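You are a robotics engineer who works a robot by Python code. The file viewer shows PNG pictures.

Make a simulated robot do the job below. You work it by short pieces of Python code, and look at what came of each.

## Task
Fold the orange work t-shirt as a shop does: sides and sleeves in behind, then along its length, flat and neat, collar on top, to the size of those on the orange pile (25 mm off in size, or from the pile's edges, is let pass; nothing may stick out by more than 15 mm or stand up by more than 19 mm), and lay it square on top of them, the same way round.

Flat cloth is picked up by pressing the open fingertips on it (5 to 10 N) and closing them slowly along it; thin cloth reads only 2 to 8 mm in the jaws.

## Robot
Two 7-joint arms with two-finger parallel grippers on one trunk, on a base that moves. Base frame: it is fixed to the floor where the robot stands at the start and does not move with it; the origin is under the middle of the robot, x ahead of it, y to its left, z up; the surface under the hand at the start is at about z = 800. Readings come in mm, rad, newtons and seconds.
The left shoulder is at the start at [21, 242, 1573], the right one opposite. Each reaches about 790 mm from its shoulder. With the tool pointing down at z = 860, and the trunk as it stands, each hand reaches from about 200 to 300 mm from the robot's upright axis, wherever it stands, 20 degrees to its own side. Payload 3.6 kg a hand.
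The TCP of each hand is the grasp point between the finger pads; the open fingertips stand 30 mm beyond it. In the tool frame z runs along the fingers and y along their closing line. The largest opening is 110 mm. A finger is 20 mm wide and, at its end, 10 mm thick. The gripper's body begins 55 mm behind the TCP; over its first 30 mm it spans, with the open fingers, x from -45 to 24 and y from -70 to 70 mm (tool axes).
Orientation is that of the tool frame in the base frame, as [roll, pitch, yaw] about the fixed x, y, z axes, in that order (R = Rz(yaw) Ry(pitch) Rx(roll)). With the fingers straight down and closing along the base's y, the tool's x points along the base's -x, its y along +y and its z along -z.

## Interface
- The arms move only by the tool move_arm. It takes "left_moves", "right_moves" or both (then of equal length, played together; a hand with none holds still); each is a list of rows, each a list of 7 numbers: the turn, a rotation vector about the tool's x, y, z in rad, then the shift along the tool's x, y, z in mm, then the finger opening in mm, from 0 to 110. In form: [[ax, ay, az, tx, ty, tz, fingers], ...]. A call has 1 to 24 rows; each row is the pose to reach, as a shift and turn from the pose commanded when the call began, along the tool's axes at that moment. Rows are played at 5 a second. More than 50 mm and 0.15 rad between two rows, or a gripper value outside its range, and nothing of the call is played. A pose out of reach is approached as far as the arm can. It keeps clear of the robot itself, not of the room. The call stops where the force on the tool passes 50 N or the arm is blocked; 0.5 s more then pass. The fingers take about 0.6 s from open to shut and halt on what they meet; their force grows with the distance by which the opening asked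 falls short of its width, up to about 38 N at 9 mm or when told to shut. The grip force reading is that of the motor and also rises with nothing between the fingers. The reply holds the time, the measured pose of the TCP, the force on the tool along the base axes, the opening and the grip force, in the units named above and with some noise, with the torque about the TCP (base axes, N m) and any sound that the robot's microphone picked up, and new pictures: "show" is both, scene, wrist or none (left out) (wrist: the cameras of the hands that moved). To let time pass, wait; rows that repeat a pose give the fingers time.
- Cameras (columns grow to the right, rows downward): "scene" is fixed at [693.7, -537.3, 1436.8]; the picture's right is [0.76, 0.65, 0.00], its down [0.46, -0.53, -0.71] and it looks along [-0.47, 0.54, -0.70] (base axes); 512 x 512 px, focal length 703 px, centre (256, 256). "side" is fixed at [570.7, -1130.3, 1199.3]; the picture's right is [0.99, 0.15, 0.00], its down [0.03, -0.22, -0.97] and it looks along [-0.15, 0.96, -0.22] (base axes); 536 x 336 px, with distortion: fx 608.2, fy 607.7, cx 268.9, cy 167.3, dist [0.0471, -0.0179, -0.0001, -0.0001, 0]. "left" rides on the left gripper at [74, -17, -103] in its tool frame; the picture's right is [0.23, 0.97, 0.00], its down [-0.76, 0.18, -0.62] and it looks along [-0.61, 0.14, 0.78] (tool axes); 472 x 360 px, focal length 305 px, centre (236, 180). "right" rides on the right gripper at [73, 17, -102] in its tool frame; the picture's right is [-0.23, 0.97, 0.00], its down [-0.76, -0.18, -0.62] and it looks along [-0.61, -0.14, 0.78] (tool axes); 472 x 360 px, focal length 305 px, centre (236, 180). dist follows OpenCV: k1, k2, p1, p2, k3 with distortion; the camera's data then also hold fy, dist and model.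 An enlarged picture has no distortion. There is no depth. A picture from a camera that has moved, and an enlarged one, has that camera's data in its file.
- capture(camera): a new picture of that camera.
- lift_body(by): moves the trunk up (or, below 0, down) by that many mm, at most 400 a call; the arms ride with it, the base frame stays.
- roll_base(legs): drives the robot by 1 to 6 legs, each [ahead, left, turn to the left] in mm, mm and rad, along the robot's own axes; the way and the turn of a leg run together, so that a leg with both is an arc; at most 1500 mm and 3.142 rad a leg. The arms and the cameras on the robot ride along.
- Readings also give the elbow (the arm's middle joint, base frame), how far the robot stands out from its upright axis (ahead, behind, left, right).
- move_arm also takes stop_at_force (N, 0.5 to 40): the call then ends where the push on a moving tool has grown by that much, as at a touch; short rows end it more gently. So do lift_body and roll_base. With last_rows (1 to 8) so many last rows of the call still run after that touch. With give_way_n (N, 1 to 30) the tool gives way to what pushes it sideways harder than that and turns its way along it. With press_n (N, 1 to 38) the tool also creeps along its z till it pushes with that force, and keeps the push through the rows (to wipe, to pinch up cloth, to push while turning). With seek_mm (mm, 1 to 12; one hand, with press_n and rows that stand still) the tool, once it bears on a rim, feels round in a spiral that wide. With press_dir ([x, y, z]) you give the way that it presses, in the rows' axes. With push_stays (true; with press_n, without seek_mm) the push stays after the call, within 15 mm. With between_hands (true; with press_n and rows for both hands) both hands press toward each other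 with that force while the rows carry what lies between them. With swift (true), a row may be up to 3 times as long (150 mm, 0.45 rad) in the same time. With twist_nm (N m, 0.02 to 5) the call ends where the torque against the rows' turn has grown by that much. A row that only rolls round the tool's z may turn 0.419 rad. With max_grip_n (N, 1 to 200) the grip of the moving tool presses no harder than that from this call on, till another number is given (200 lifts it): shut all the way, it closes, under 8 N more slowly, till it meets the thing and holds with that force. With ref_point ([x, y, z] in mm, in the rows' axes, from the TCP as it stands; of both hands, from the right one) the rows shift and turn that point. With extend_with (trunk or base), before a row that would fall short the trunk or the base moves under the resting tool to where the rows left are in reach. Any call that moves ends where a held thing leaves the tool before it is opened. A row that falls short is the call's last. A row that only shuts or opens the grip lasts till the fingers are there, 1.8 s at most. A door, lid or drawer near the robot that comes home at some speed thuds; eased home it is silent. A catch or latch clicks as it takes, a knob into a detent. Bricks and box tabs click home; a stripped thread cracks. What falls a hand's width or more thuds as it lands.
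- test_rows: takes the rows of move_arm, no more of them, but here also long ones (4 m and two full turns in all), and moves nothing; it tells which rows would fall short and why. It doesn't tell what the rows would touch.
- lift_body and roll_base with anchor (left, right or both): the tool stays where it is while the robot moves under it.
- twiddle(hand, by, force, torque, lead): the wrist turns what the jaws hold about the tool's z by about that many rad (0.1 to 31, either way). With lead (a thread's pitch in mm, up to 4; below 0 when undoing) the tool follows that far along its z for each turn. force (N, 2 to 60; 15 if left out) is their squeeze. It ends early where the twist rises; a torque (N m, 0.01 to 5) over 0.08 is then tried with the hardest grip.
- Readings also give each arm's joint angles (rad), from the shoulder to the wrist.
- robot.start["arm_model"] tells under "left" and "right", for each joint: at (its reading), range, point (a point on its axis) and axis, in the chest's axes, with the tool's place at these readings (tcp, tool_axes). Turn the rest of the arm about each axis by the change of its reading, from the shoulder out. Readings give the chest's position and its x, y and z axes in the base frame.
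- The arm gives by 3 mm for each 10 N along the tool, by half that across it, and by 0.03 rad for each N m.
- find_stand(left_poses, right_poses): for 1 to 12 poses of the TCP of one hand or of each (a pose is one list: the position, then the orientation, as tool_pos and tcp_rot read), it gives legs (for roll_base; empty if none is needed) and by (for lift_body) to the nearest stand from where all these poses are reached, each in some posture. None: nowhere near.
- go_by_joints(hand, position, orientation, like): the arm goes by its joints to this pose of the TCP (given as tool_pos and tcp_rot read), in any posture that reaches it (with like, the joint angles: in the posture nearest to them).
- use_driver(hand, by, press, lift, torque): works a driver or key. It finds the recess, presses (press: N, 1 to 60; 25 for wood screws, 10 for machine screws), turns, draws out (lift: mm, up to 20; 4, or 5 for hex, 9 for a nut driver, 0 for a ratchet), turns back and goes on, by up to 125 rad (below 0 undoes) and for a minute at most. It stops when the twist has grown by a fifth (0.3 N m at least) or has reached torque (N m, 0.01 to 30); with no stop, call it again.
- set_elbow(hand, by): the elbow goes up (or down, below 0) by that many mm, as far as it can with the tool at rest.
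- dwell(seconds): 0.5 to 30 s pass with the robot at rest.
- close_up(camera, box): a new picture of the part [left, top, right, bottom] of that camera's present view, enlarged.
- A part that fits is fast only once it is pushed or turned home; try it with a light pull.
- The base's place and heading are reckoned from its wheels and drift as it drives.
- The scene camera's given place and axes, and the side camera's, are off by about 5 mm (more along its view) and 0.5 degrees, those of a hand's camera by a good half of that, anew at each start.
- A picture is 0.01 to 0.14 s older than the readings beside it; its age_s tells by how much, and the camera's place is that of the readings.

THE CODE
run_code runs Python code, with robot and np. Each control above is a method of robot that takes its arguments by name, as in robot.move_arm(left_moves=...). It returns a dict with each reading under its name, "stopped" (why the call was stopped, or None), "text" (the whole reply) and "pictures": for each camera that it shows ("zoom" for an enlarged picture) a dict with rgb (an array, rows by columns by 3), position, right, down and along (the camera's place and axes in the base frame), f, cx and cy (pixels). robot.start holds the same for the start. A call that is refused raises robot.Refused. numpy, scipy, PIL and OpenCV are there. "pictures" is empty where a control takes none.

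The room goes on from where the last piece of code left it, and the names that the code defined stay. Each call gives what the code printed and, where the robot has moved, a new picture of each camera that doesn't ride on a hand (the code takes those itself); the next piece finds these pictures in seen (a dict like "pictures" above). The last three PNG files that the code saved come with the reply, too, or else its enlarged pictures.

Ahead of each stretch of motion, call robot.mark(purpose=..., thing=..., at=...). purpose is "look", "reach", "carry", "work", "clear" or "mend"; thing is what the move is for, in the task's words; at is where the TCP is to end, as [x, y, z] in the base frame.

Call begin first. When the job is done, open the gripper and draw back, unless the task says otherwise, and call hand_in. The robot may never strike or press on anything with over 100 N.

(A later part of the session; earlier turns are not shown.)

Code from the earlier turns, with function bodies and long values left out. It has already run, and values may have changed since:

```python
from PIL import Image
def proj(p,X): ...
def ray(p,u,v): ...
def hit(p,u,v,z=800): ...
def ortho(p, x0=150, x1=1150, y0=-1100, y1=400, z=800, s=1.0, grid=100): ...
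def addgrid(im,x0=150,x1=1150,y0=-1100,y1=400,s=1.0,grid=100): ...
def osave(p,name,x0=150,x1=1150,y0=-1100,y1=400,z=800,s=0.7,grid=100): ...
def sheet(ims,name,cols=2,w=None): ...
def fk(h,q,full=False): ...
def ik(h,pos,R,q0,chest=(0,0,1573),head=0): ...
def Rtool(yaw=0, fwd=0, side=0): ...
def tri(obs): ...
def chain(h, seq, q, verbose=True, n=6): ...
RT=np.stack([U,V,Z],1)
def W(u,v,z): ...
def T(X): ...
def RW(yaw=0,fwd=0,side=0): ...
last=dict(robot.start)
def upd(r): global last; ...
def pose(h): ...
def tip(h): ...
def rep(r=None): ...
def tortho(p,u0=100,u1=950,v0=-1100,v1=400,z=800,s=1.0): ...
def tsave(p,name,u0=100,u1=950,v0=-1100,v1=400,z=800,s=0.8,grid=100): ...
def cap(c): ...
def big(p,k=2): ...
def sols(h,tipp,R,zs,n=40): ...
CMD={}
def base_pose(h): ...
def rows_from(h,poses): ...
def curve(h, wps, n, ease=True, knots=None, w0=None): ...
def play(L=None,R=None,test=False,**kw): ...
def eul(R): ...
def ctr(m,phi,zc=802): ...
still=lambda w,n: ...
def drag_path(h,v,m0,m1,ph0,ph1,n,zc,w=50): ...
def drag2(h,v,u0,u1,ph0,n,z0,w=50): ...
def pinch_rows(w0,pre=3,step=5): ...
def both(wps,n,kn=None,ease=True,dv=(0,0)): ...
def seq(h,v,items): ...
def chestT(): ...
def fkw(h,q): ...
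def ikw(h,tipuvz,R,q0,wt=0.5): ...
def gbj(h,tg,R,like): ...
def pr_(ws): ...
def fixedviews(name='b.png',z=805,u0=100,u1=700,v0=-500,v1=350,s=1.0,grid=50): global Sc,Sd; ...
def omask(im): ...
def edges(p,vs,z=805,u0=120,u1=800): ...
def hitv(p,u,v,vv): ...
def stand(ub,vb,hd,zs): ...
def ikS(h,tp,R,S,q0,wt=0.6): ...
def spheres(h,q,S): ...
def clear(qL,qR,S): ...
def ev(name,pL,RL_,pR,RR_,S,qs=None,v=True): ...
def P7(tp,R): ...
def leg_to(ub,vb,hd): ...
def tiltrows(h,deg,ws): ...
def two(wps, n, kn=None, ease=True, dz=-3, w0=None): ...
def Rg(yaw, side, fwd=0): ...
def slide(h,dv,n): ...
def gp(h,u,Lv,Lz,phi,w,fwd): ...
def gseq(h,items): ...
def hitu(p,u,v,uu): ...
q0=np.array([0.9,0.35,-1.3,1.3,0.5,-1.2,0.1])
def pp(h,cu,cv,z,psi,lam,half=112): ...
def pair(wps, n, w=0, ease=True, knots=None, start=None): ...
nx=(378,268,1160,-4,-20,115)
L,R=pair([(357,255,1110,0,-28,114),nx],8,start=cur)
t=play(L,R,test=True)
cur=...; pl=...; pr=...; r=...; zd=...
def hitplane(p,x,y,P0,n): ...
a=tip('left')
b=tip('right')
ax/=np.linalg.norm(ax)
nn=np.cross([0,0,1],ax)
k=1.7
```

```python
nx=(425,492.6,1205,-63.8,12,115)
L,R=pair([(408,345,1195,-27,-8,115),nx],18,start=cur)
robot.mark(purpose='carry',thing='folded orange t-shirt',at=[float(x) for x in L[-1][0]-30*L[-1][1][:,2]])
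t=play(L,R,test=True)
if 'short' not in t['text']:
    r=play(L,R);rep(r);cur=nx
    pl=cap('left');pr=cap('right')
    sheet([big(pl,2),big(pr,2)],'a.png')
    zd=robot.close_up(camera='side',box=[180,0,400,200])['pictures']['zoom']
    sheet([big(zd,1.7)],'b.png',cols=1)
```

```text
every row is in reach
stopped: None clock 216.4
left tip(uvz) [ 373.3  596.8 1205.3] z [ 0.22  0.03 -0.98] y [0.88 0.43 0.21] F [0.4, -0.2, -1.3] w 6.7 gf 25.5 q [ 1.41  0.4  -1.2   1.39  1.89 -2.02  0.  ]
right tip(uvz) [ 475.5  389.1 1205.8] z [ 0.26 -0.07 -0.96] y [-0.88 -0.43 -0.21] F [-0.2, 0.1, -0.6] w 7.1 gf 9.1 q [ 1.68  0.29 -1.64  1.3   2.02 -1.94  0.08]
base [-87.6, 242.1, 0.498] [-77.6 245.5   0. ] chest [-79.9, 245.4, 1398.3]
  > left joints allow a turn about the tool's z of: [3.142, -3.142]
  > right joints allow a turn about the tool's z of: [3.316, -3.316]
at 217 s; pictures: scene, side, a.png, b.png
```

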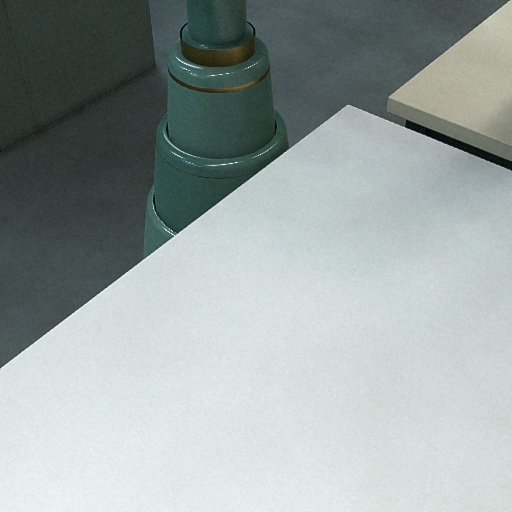

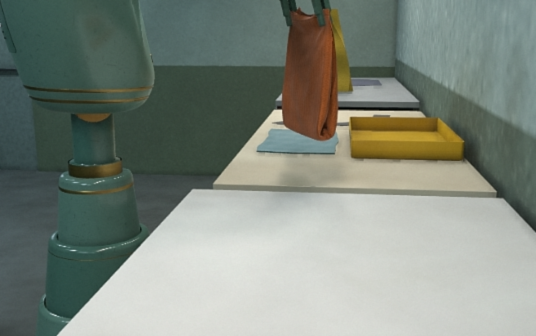

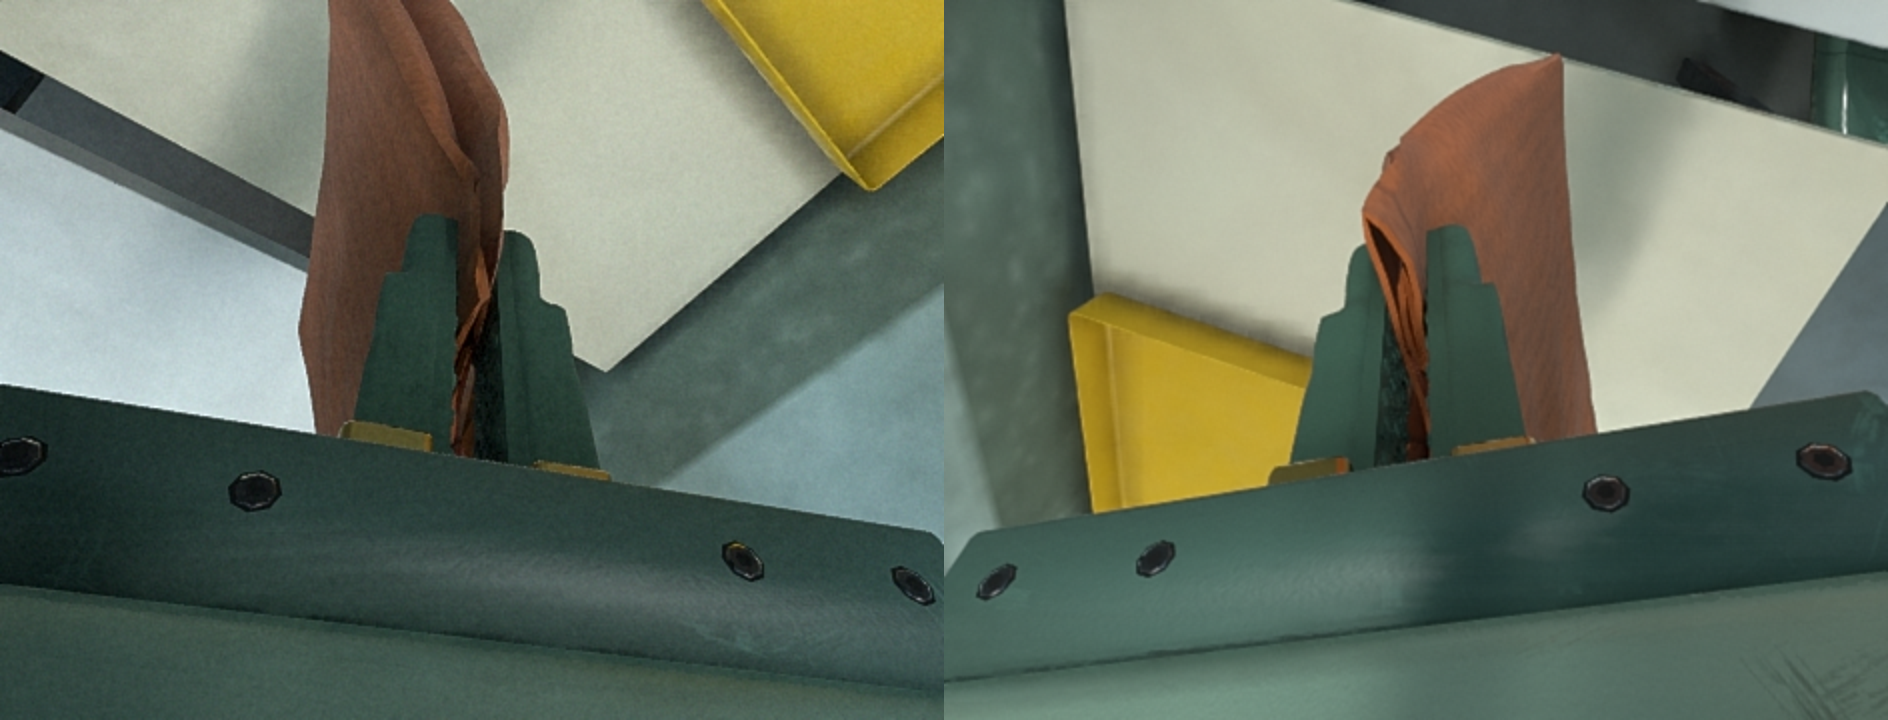

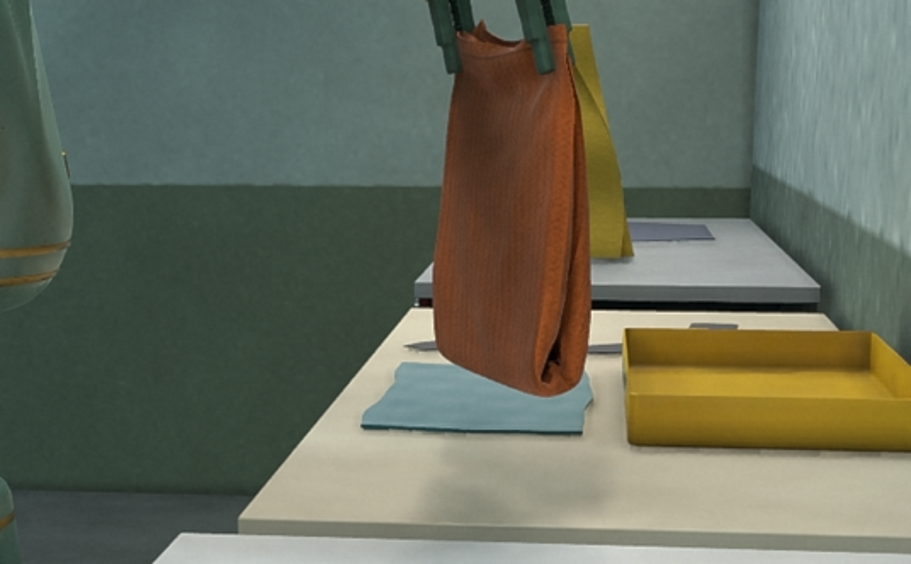

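```python
robot.mark(purpose='carry',thing='folded orange t-shirt',at=[float(x) for x in W(415,-623,1235)])
l1=leg_to(-140,60,0)
r=upd(robot.roll_base(legs=[l1,[0,-798,0]]));CMD.clear();rep(r)
pl=cap('left');pr=cap('right')
sheet([big(pl,2),big(pr,2)],'a.png')
il=tsave(pl,None,100,800,-1050,-450,850,1.4,50);ir=tsave(pr,None,100,800,-1050,-450,850,1.4,50)
sheet([il,ir],'b.png')
```

```text
stopped: None clock 223.6
left tip(uvz) [ 427.7 -616.9 1205.2] z [ 0.21 -0.06 -0.98] y [0.98 0.01 0.21] F [0.3, 0.0, -0.9] w 6.7 gf 25.5 q [ 1.41  0.4  -1.2   1.39  1.89 -2.02  0.01]
right tip(uvz) [ 429.6 -848.  1206.3] z [ 0.21 -0.17 -0.96] y [-0.98 -0.   -0.21] F [-0.1, 0.5, -0.6] w 7.1 gf 8.4 q [ 1.68  0.29 -1.64  1.3   2.02 -1.94  0.08]
base [-99.4, -745.3, 0.047] [-129.9 -740.6    0. ] chest [-92.2, -741.4, 1398.2]
at 224 s; pictures: scene, side, a.png, b.png
```

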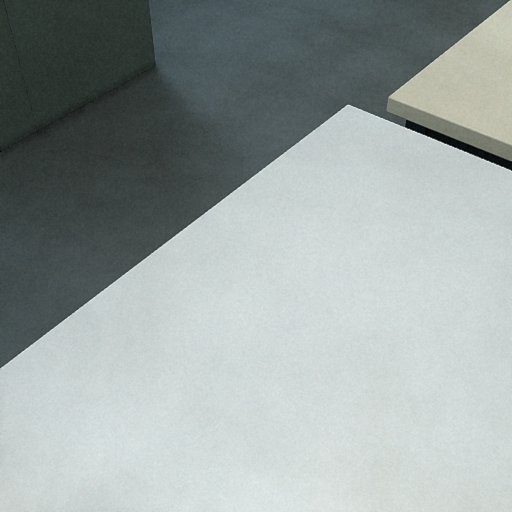

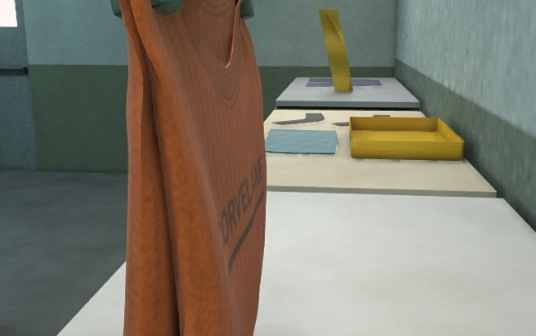

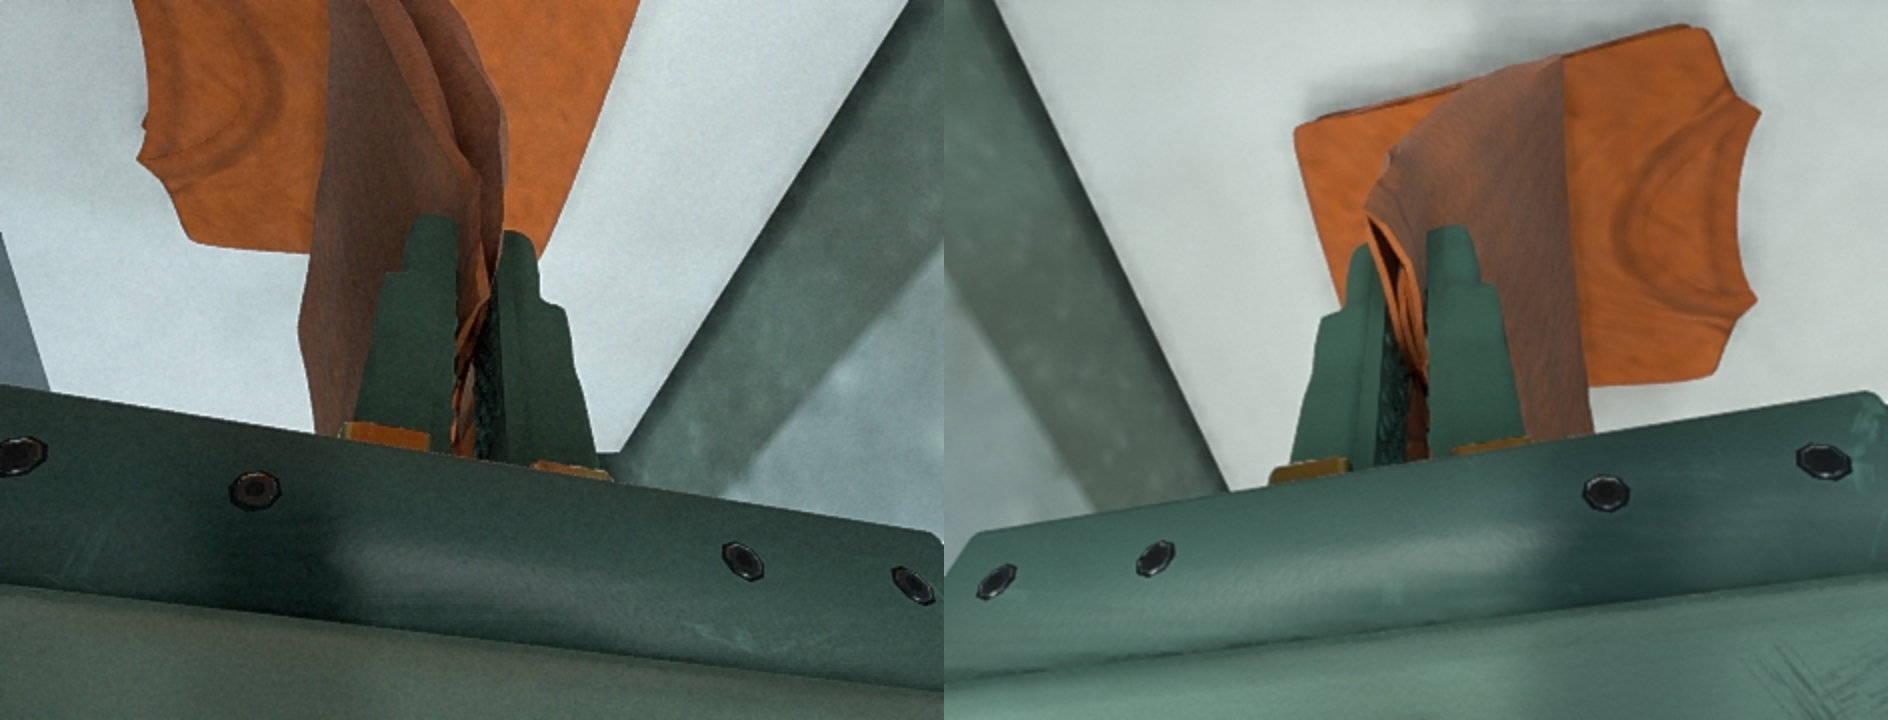

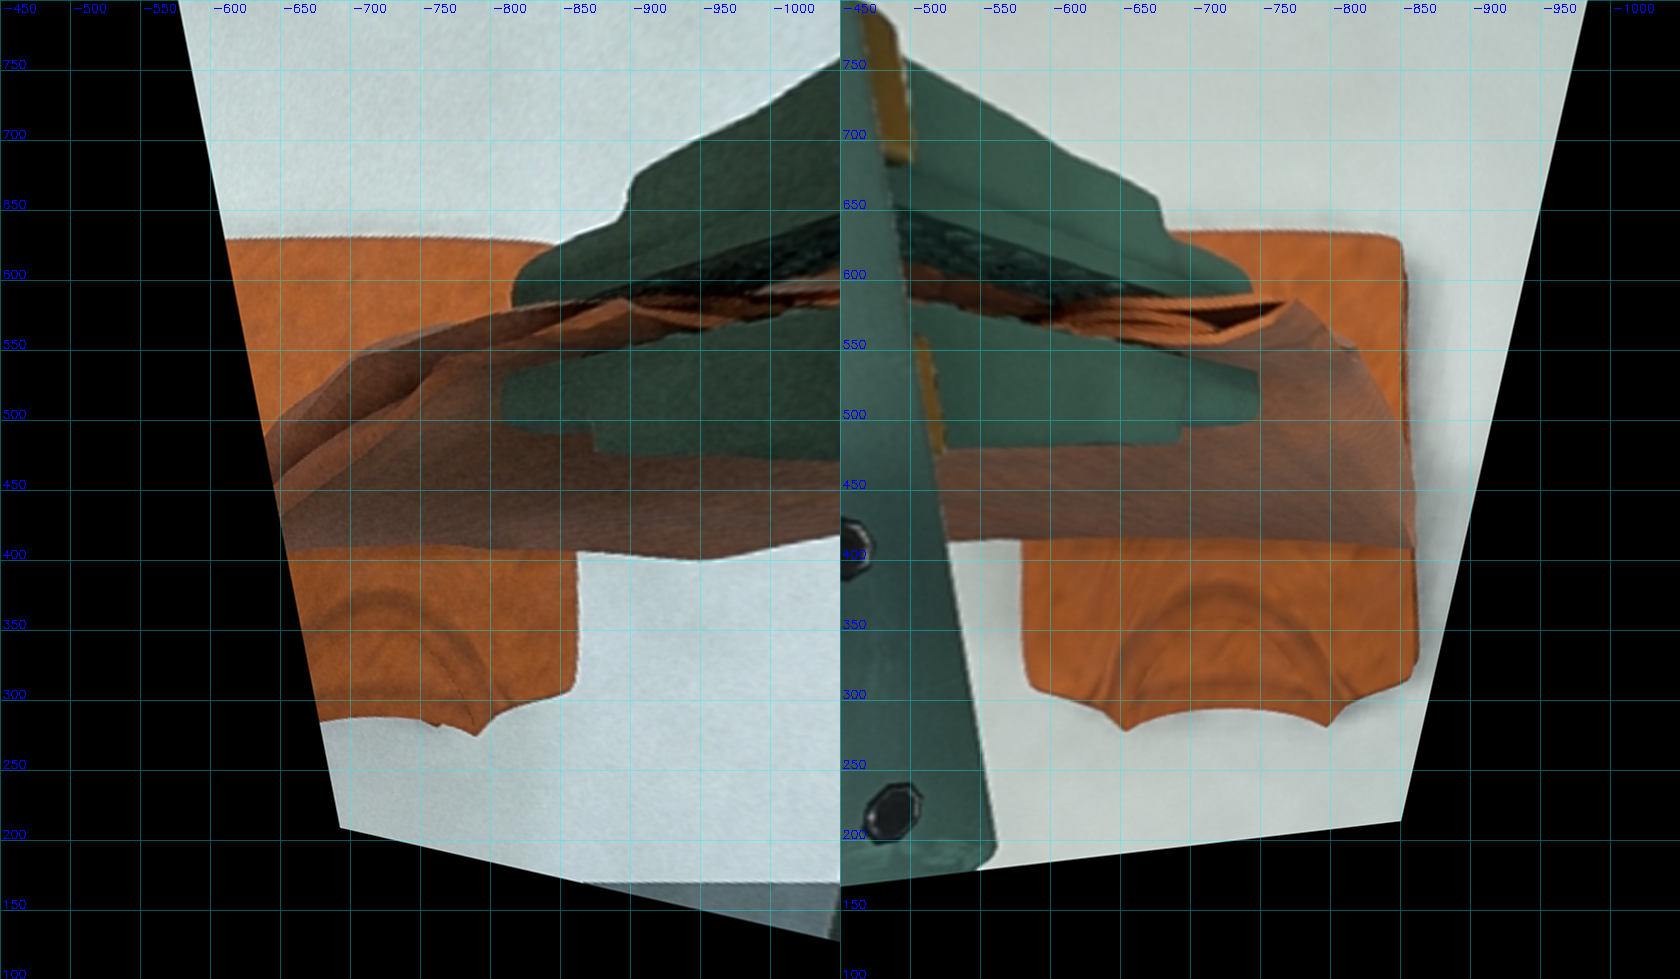

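```python
PILE0={'l':pl,'r':pr}
zr=robot.close_up(camera='right',box=[160,0,420,210])['pictures']['zoom']
zl=robot.close_up(camera='left',box=[50,0,330,210])['pictures']['zoom']
PILE0['zr']=zr;PILE0['zl']=zl
il=tsave(zl,None,230,680,-920,-540,850,2.2,20);ir=tsave(zr,None,230,680,-920,-540,850,2.2,20)
sheet([il,ir],'b.png')
a=T(tip('left'));b=T(tip('right'));c=(a+b)/2
cur=(c[0],c[1],c[2],np.degrees(np.arctan2(b[1]-a[1],b[0]-a[0])),12,115);print(cur)
top=(640,-724,1172,-89.7,52,115)
L,R=pair([(530,-728,1200,-89.7,32,115),top],14,start=cur)
play(L,R,test=True)
S=stand(-129.9,-740.6,0.35,1398);qs=(np.array(last['left_joint angles']),np.array(last['right_joint angles']))
for nm,a in(('a',(530,-728,1200,-89.7,32,115)),('top',top),('mid',(465,-722,1010,-89.7,50,115)),('end',(334,-720.5,866,-89.7,46,115)),('out',(285,-720.5,875,-89.7,44,115))):
    pL,RL_=pp('left',*a);pR,RR_=pp('right',*a)
    qs,e,cl=ev(nm,pL,RL_,pR,RR_,S,(q0,q0))
```

```text
(np.float64(428.67618322026107), np.float64(-732.4470305972018), np.float64(1205.7733122065315), np.float64(-89.5299547154294), 12, 115)
every row is in reach
a        eL 0 eR 0 arm-arm 91 torso 127 low 1267 [ 1.27  0.29 -1.04  1.16  1.3  -1.64 -0.38] [ 1.28  0.09 -1.01  1.01  1.11 -1.87 -0.22]
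top      eL 0 eR 8 arm-arm 96 torso 80 low 1256 [ 1.3   0.08 -1.15  0.56  0.89 -0.83 -0.76] [ 1.35 -0.21 -0.93  0.2   0.4  -0.88 -0.56]
mid      eL 0 eR 0 arm-arm 91 torso 117 low 1101 [ 0.88  0.49 -1.35  1.46  0.45 -1.08  0.01] [ 0.87  0.25 -1.32  1.31  0.44 -1.47  0.17]
end      eL 0 eR 0 arm-arm 91 torso 88 low 969 [ 0.57  0.5  -1.45  1.47  0.06 -1.04  0.3 ] [ 0.57  0.26 -1.44  1.31  0.18 -1.44  0.41]
out      eL 0 eR 0 arm-arm 91 torso 51 low 983 [ 0.51  0.58 -1.46  1.66  0.09 -1.18  0.34] [ 0.48  0.32 -1.42  1.51  0.21 -1.6   0.43]
at 224 s; pictures: scene, side, b.png
```

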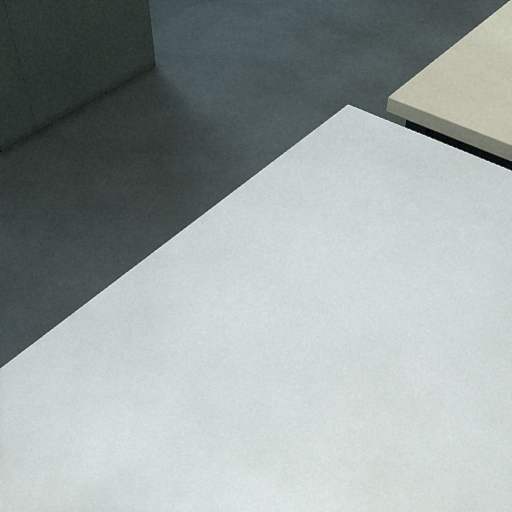

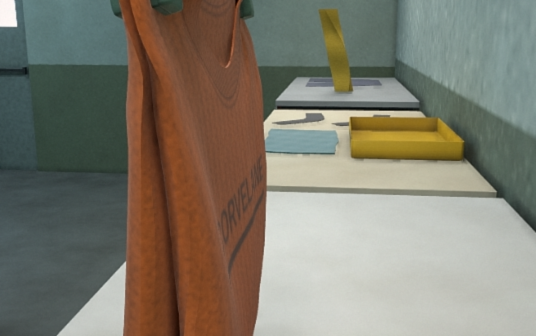

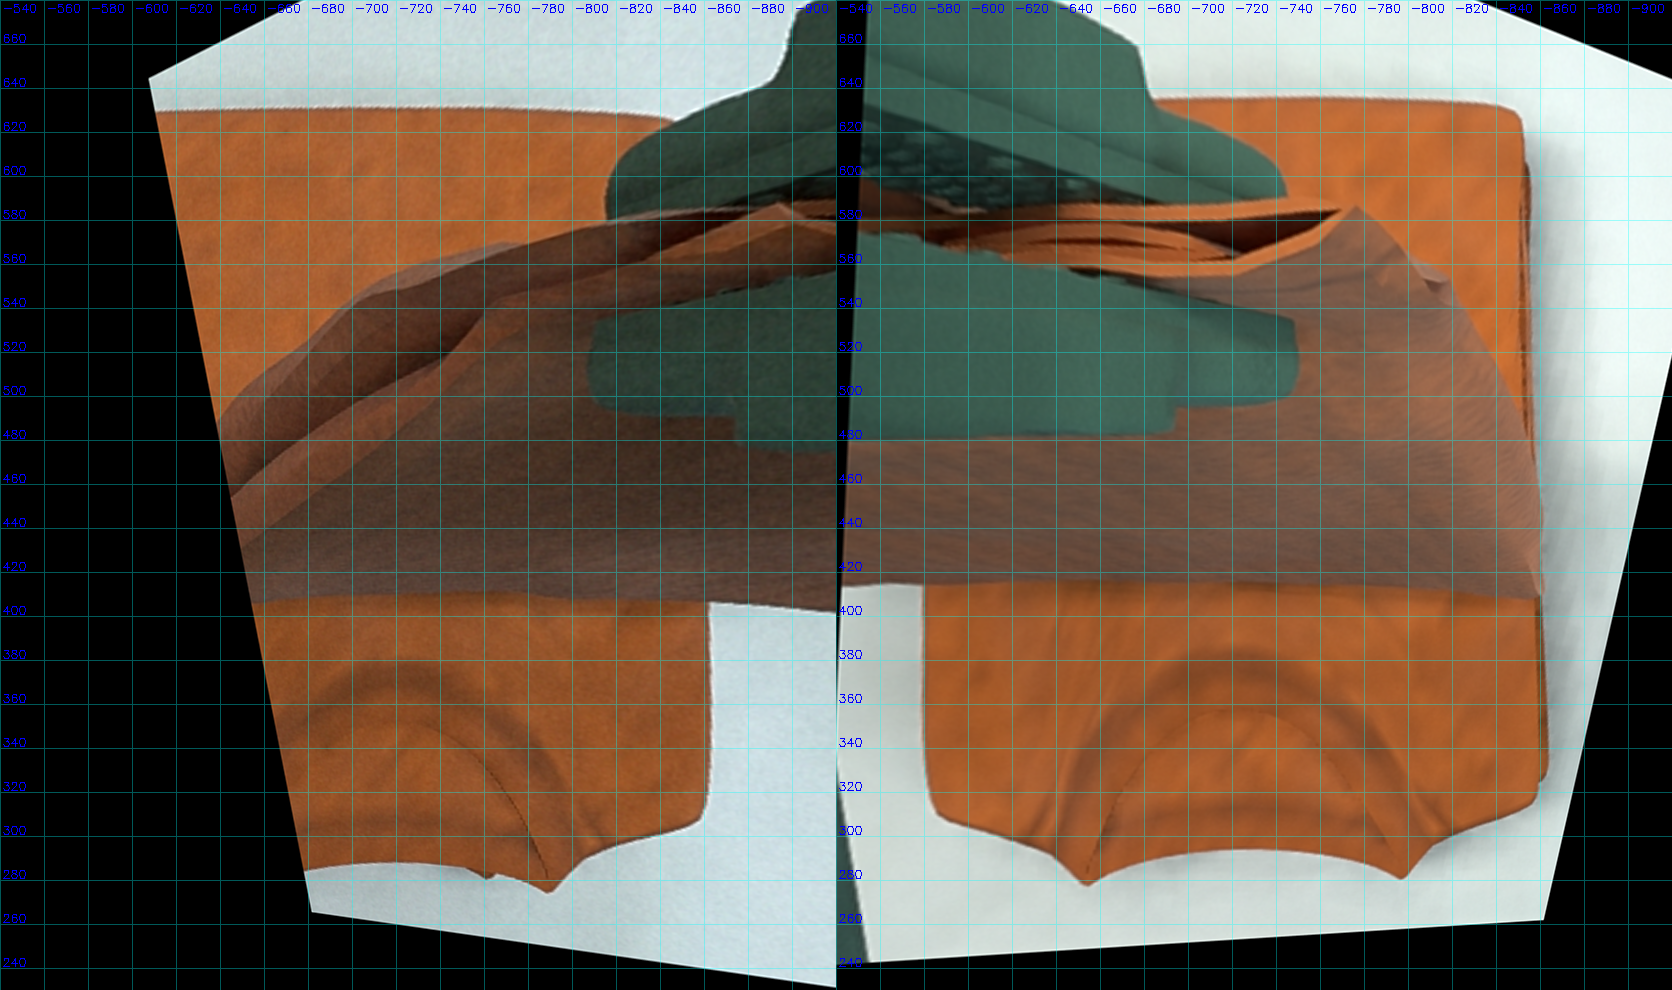

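```python
top=(638,-724,1170,-89.7,55,115)
L,R=pair([(530,-728,1200,-89.7,33,115),top],15,start=cur)
robot.mark(purpose='carry',thing='folded orange t-shirt',at=[float(x) for x in W(333,-605.5,864)-30*(RT@pp('left',333,-720.5,864,-89.7,46)[1])[:,2]])
t=play(L,R,test=True)
if 'short' not in t['text']:
    r=play(L,R);rep(r);cur=top
    pl=cap('left');pr=cap('right')
    sheet([big(pl,2),big(pr,2)],'a.png')
    for h,p in(('left',pl),('right',pr)):print(h,T(p['position']).round(0))
```

```text
every row is in reach
stopped: None clock 228.0
left tip(uvz) [ 638.3 -609.6 1170.9] z [ 0.82 -0.07 -0.57] y [0.57 0.   0.82] F [0.8, -0.5, -1.3] w 6.7 gf 25.6 q [ 1.29  0.16 -1.2   0.75  0.79 -0.85 -0.59]
right tip(uvz) [ 638.  -839.9 1169.4] z [ 0.81 -0.17 -0.57] y [-0.58 -0.   -0.82] F [-0.3, -0.1, -0.7] w 7.1 gf 8.6 q [ 1.44 -0.08 -1.7   0.46  0.95 -0.93 -0.24]
base [-99.4, -745.1, 0.045] [-129.9 -740.4    0. ] chest [-91.9, -742.1, 1398.3]
  > left joints allow a turn about the tool's z of: [2.793, -4.538]
  > right joints allow a turn about the tool's z of: [3.316, -2.793]
left [ 525. -528. 1230.]
right [ 511. -890. 1238.]
at 228 s; pictures: scene, side, a.png
```

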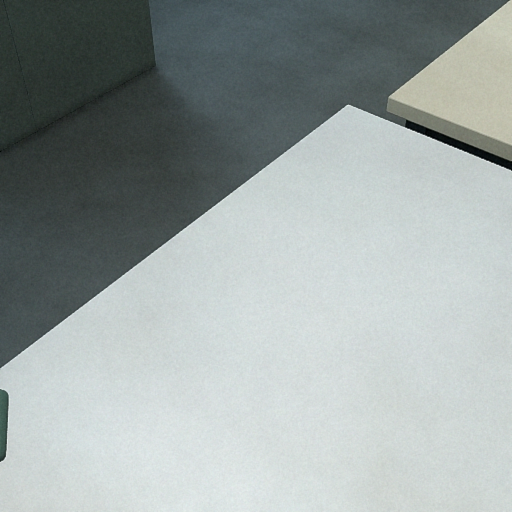

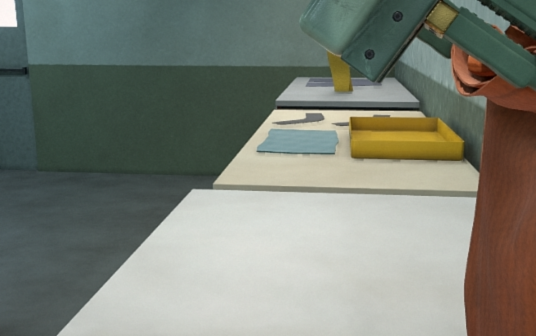

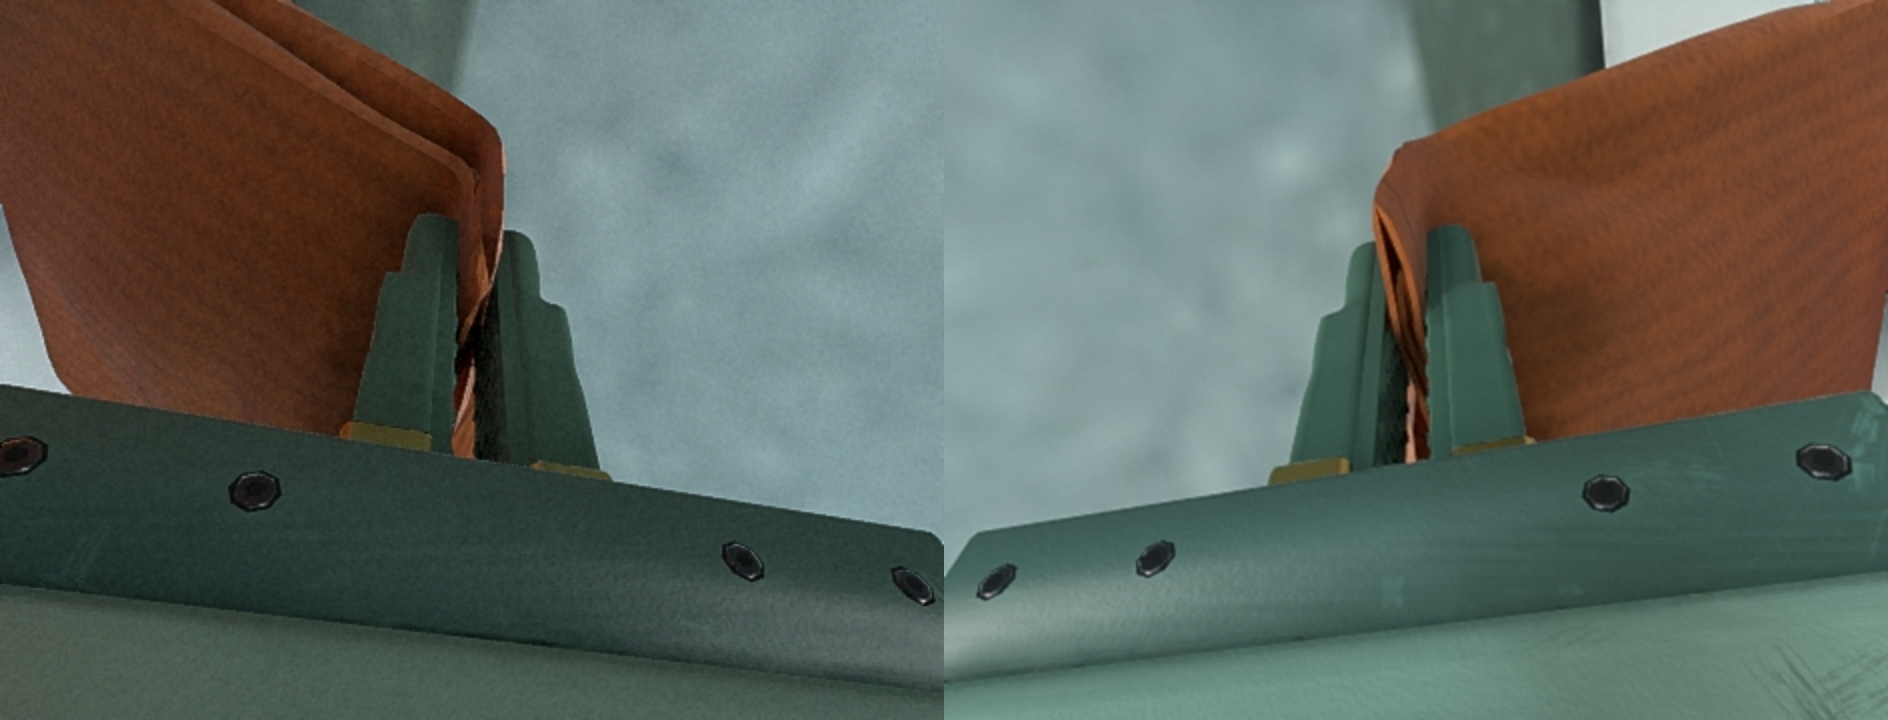

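```python
zd=robot.close_up(camera='side',box=[416,0,536,150])['pictures']['zoom']
big(zd,2.4).save('a.png')
pd=cap('side')
for nm,(x,y),v in(('back of hang',(470,250),-860),('back of hang',(470,250),-720),('droop',(455,75),-720),('droop low',(465,95),-720),('droop',(455,75),-860),('droop low',(465,95),-860)):
    X=hitplane(pd,x,y,W(0,v,0),W(0,1,0)-W(0,0,0));print(nm,T(X).round(0))
```

```text
back of hang [ 590. -860. 1093.]
back of hang [ 621. -720. 1042.]
droop [ 602. -720. 1168.]
droop low [ 610. -720. 1154.]
droop [ 577. -860. 1178.]
droop low [ 582. -860. 1169.]
at 228 s; pictures: a.png
```

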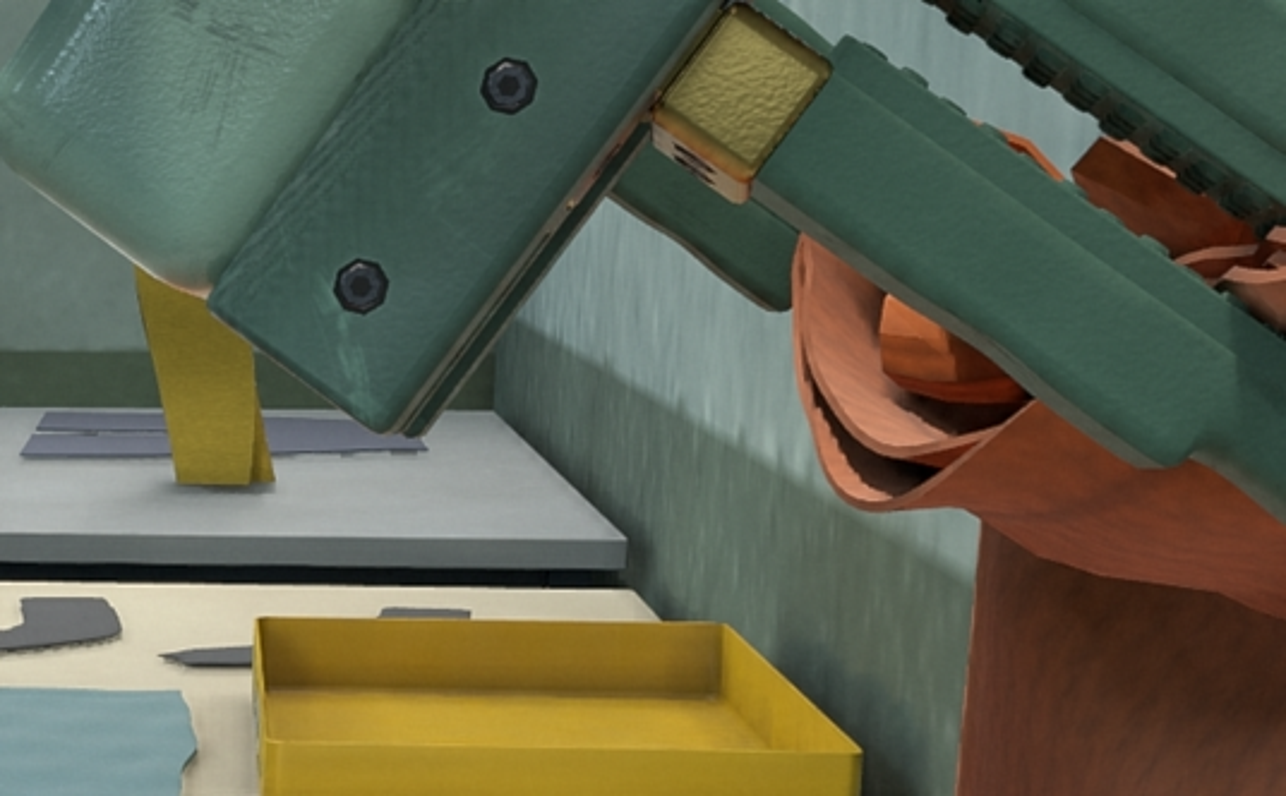

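```python
nx=(344,-720.7,899,-89.7,47,115)
L,R=pair([(632,-724,1143,-89.7,55,115),(598,-723.7,1111,-89.7,54.5,115),(465,-722,1008,-89.7,51,115),(384,-721,936,-89.7,48,115),nx],24,start=cur)
print([tuple(T(p[0]).round(0)[[0,2]]) for p in L])
t=play(L,R,test=True)
if 'short' not in t['text']:
    r=play(L,R);rep(r);cur=nx
    pl=cap('left');pr=cap('right')
    sheet([big(pl,2),big(pr,2)],'a.png')
    il=tsave(pl,None,230,730,-920,-520,865,2,50);ir=tsave(pr,None,230,730,-920,-520,865,2,50)
    sheet([il,ir],'b.png')
```

```text
[(np.float64(637.0), np.float64(1162.0)), (np.float64(634.0), np.float64(1152.0)), (np.float64(631.0), np.float64(1141.0)), (np.float64(623.0), np.float64(1131.0)), (np.float64(610.0), np.float64(1121.0)), (np.float64(596.0), np.float64(1110.0)), (np.float64(582.0), np.float64(1098.0)), (np.float64(566.0), np.float64(1085.0)), (np.float64(549.0), np.float64(1073.0)), (np.float64(532.0), np.float64(1060.0)), (np.float64(514.0), np.float64(1046.0)), (np.float64(496.0), np.float64(1033.0)), (np.float64(478.0), np.float64(1019.0)), (np.float64(460.0), np.float64(1005.0)), (np.float64(444.0), np.float64(991.0)), (np.float64(428.0), np.float64(977.0)), (np.float64(413.0), np.float64(963.0)), (np.float64(399.0), np.float64(951.0)), (np.float64(387.0), np.float64(939.0)), (np.float64(375.0), np.float64(928.0)), (np.float64(365.0), np.float64(919.0)), (np.float64(356.0), np.float64(911.0)), (np.float64(349.0), np.float64(904.0)), (np.float64(343.0), np.float64(899.0))]
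every row is in reach
stopped: None clock 233.8
left tip(uvz) [ 343.4 -606.5  900. ] z [ 0.73 -0.06 -0.68] y [0.68 0.   0.73] F [1.5, -0.2, -0.8] w 6.7 gf 26.1 q [ 0.52  0.52 -1.3   1.6   0.1  -1.12  0.17]
right tip(uvz) [ 343.4 -836.6  898.9] z [ 0.73 -0.17 -0.67] y [-0.68 -0.   -0.74] F [0.0, -0.4, -0.3] w 7.1 gf 8.6 q [ 0.98  0.27 -1.96  1.46  0.55 -1.58  0.82]
base [-99.4, -745.1, 0.045] [-129.9 -740.4    0. ] chest [-92.5, -742.1, 1397.5]
  > left joints allow a turn about the tool's z of: [4.189, -2.793]
  > right joints allow a turn about the tool's z of: [3.316, -4.189]
at 234 s; pictures: scene, side, a.png, b.png
```

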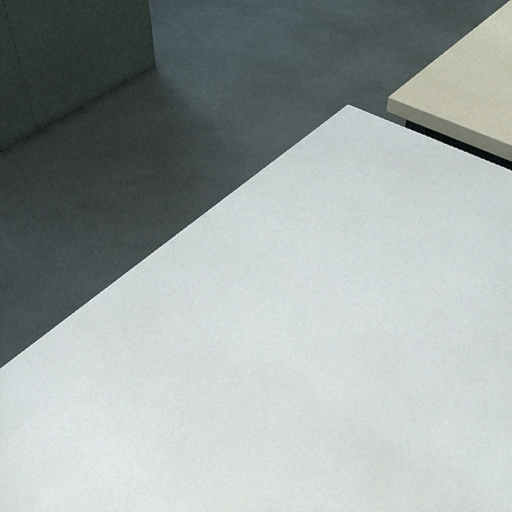

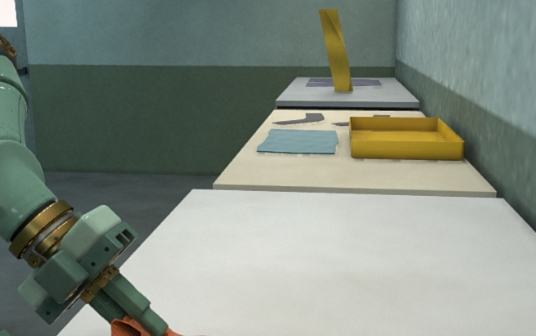

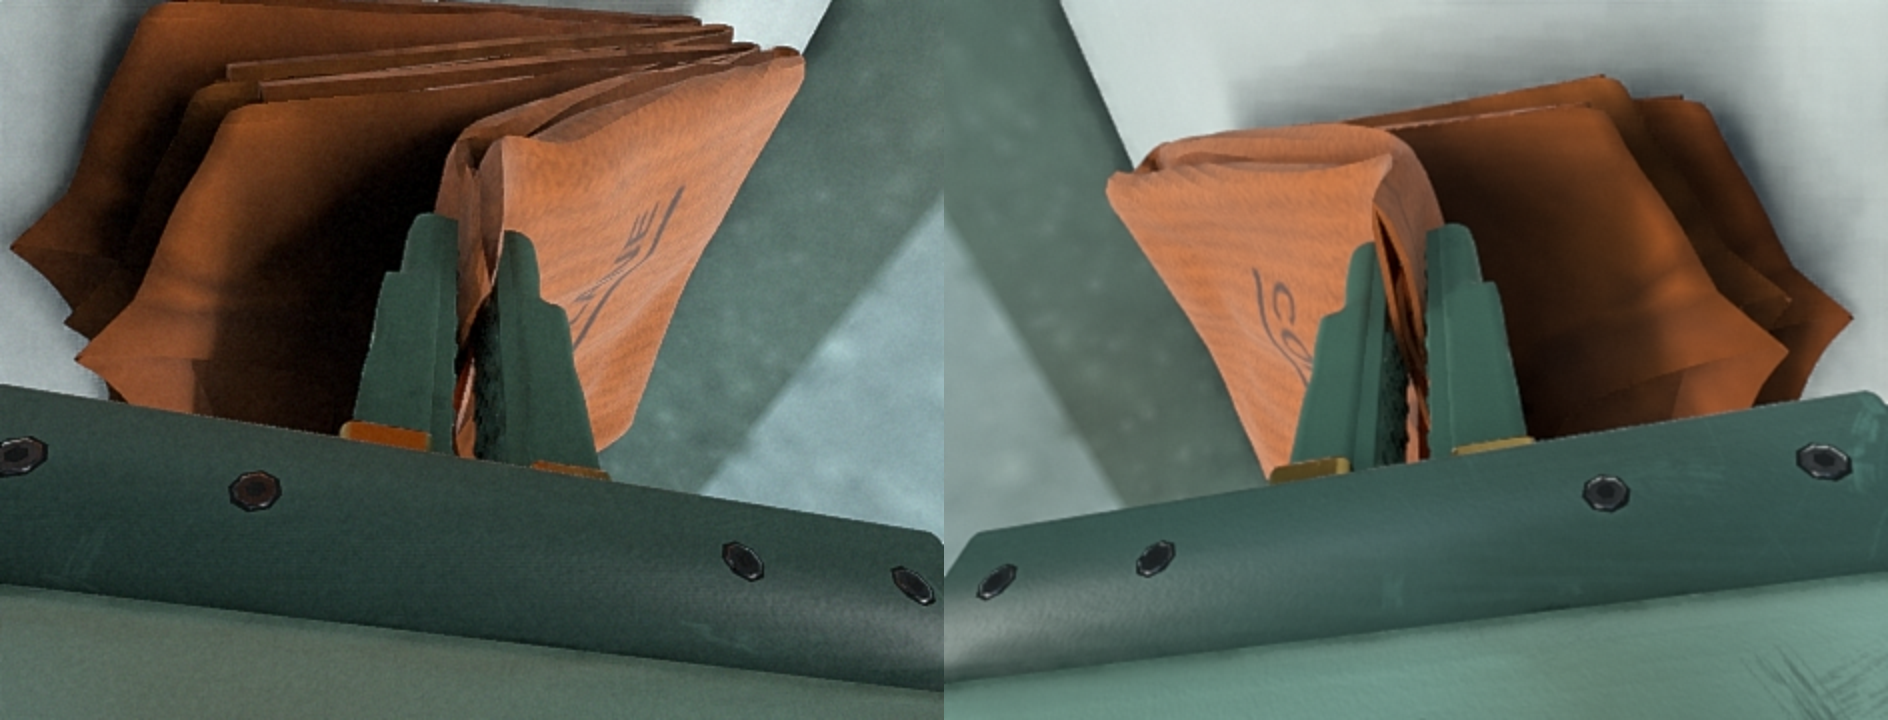

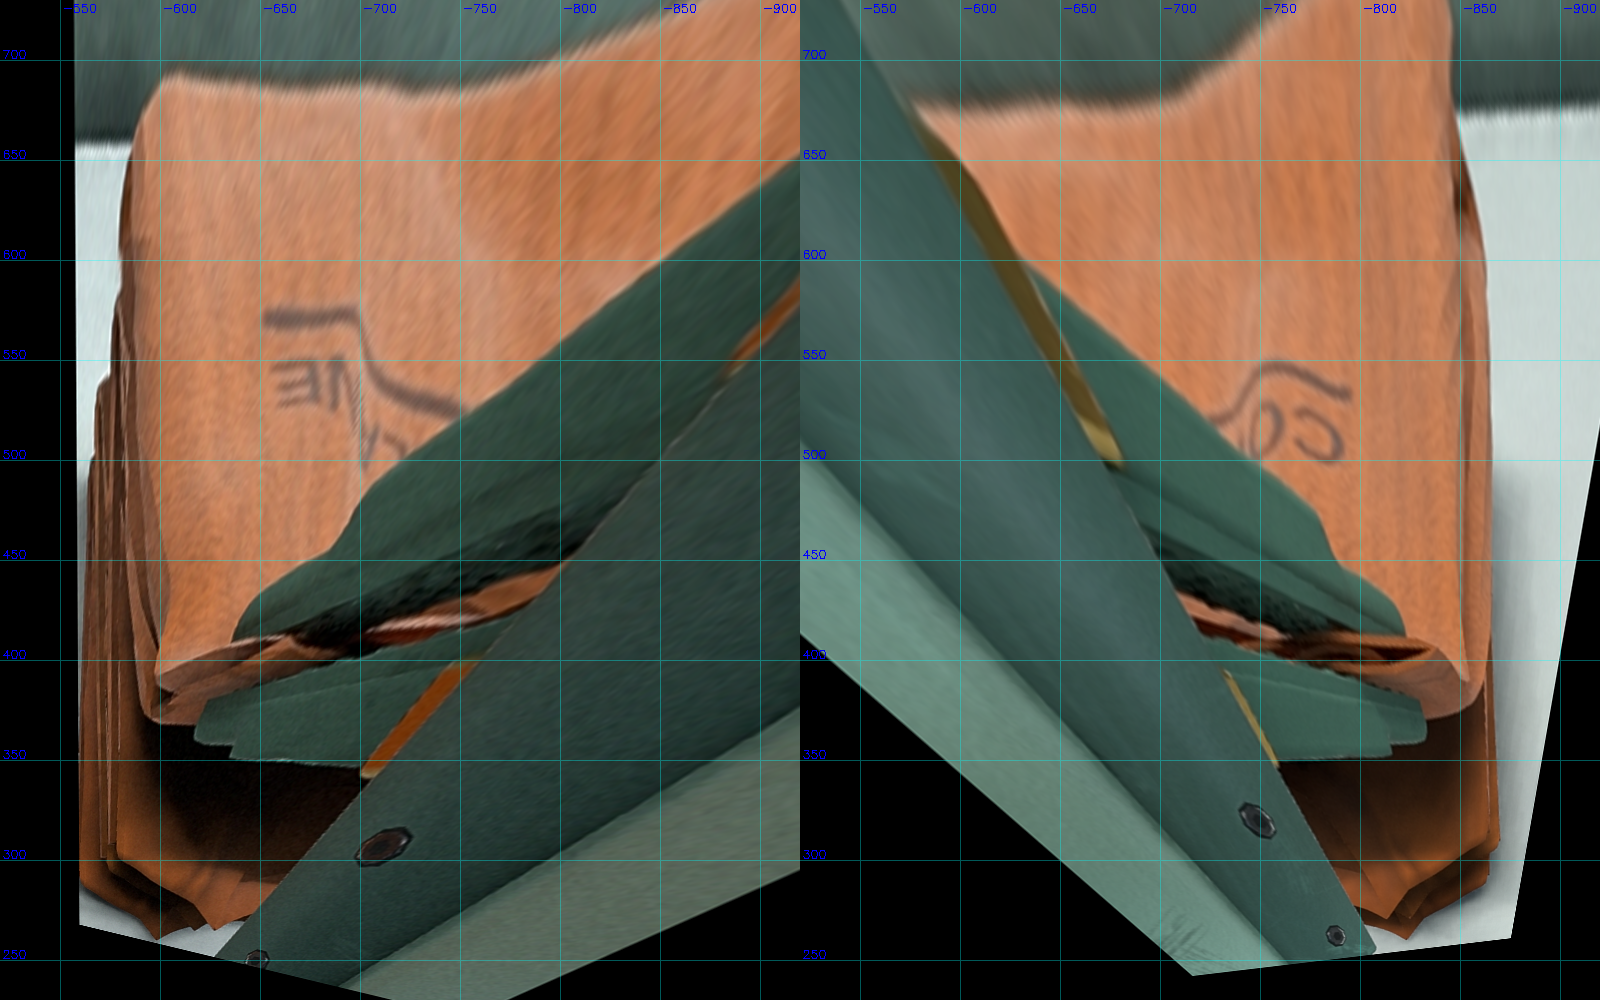

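```python
zl=robot.close_up(camera='left',box=[320,0,420,75])['pictures']['zoom'];zr=robot.close_up(camera='right',box=[70,40,190,130])['pictures']['zoom']
sheet([big(zl,2),big(zr,2)],'a.png')
P1={'l':pl,'r':pr}
def tri2(*obs):
    A=np.zeros((3,3));b=np.zeros(3);rs=[]
    for p,x,y in obs:
        d=ray(p,x,y);d=d/np.linalg.norm(d);o=np.array(p['position']);M=np.eye(3)-np.outer(d,d);A+=M;b+=M@o;rs.append((M,o))
    X=np.linalg.solve(A,b);return T(X).round(1),[round(float(np.linalg.norm(M@(X-o))),1) for M,o in rs]
print('R peak',tri2((PILE0['r'],(1761-944)/2,112/2),(pr,(1789-944)/2,351/2)))
print('R peak Lcam',tri2((PILE0['l'],137/2,159/2),(pr,(1789-944)/2,351/2)))
print('L peak',tri2((PILE0['r'],(1757-944)/2,300/2),(pl,76/2,358/2)))
print('R shoulder',tri2((PILE0['r'],(1707-944)/2,30/2),(pr,(1600-944)/2,108/2)))
print('L shoulder',tri2((PILE0['r'],(1716-944)/2,374/2),(pl,229/2,114/2)))
```

```text
R peak (array([ 279.5, -796.3,  839.2]), [1.2, 1.2])
R peak Lcam (array([ 276.1, -796.2,  840.1]), [4.0, 4.0])
L peak (array([ 273.7, -649.4,  839.6]), [2.5, 2.5])
R shoulder (array([ 316.5, -859.2,  857.6]), [2.7, 2.7])
L shoulder (array([ 308.4, -586.6,  851.3]), [0.9, 0.9])
at 234 s; pictures: a.png
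```

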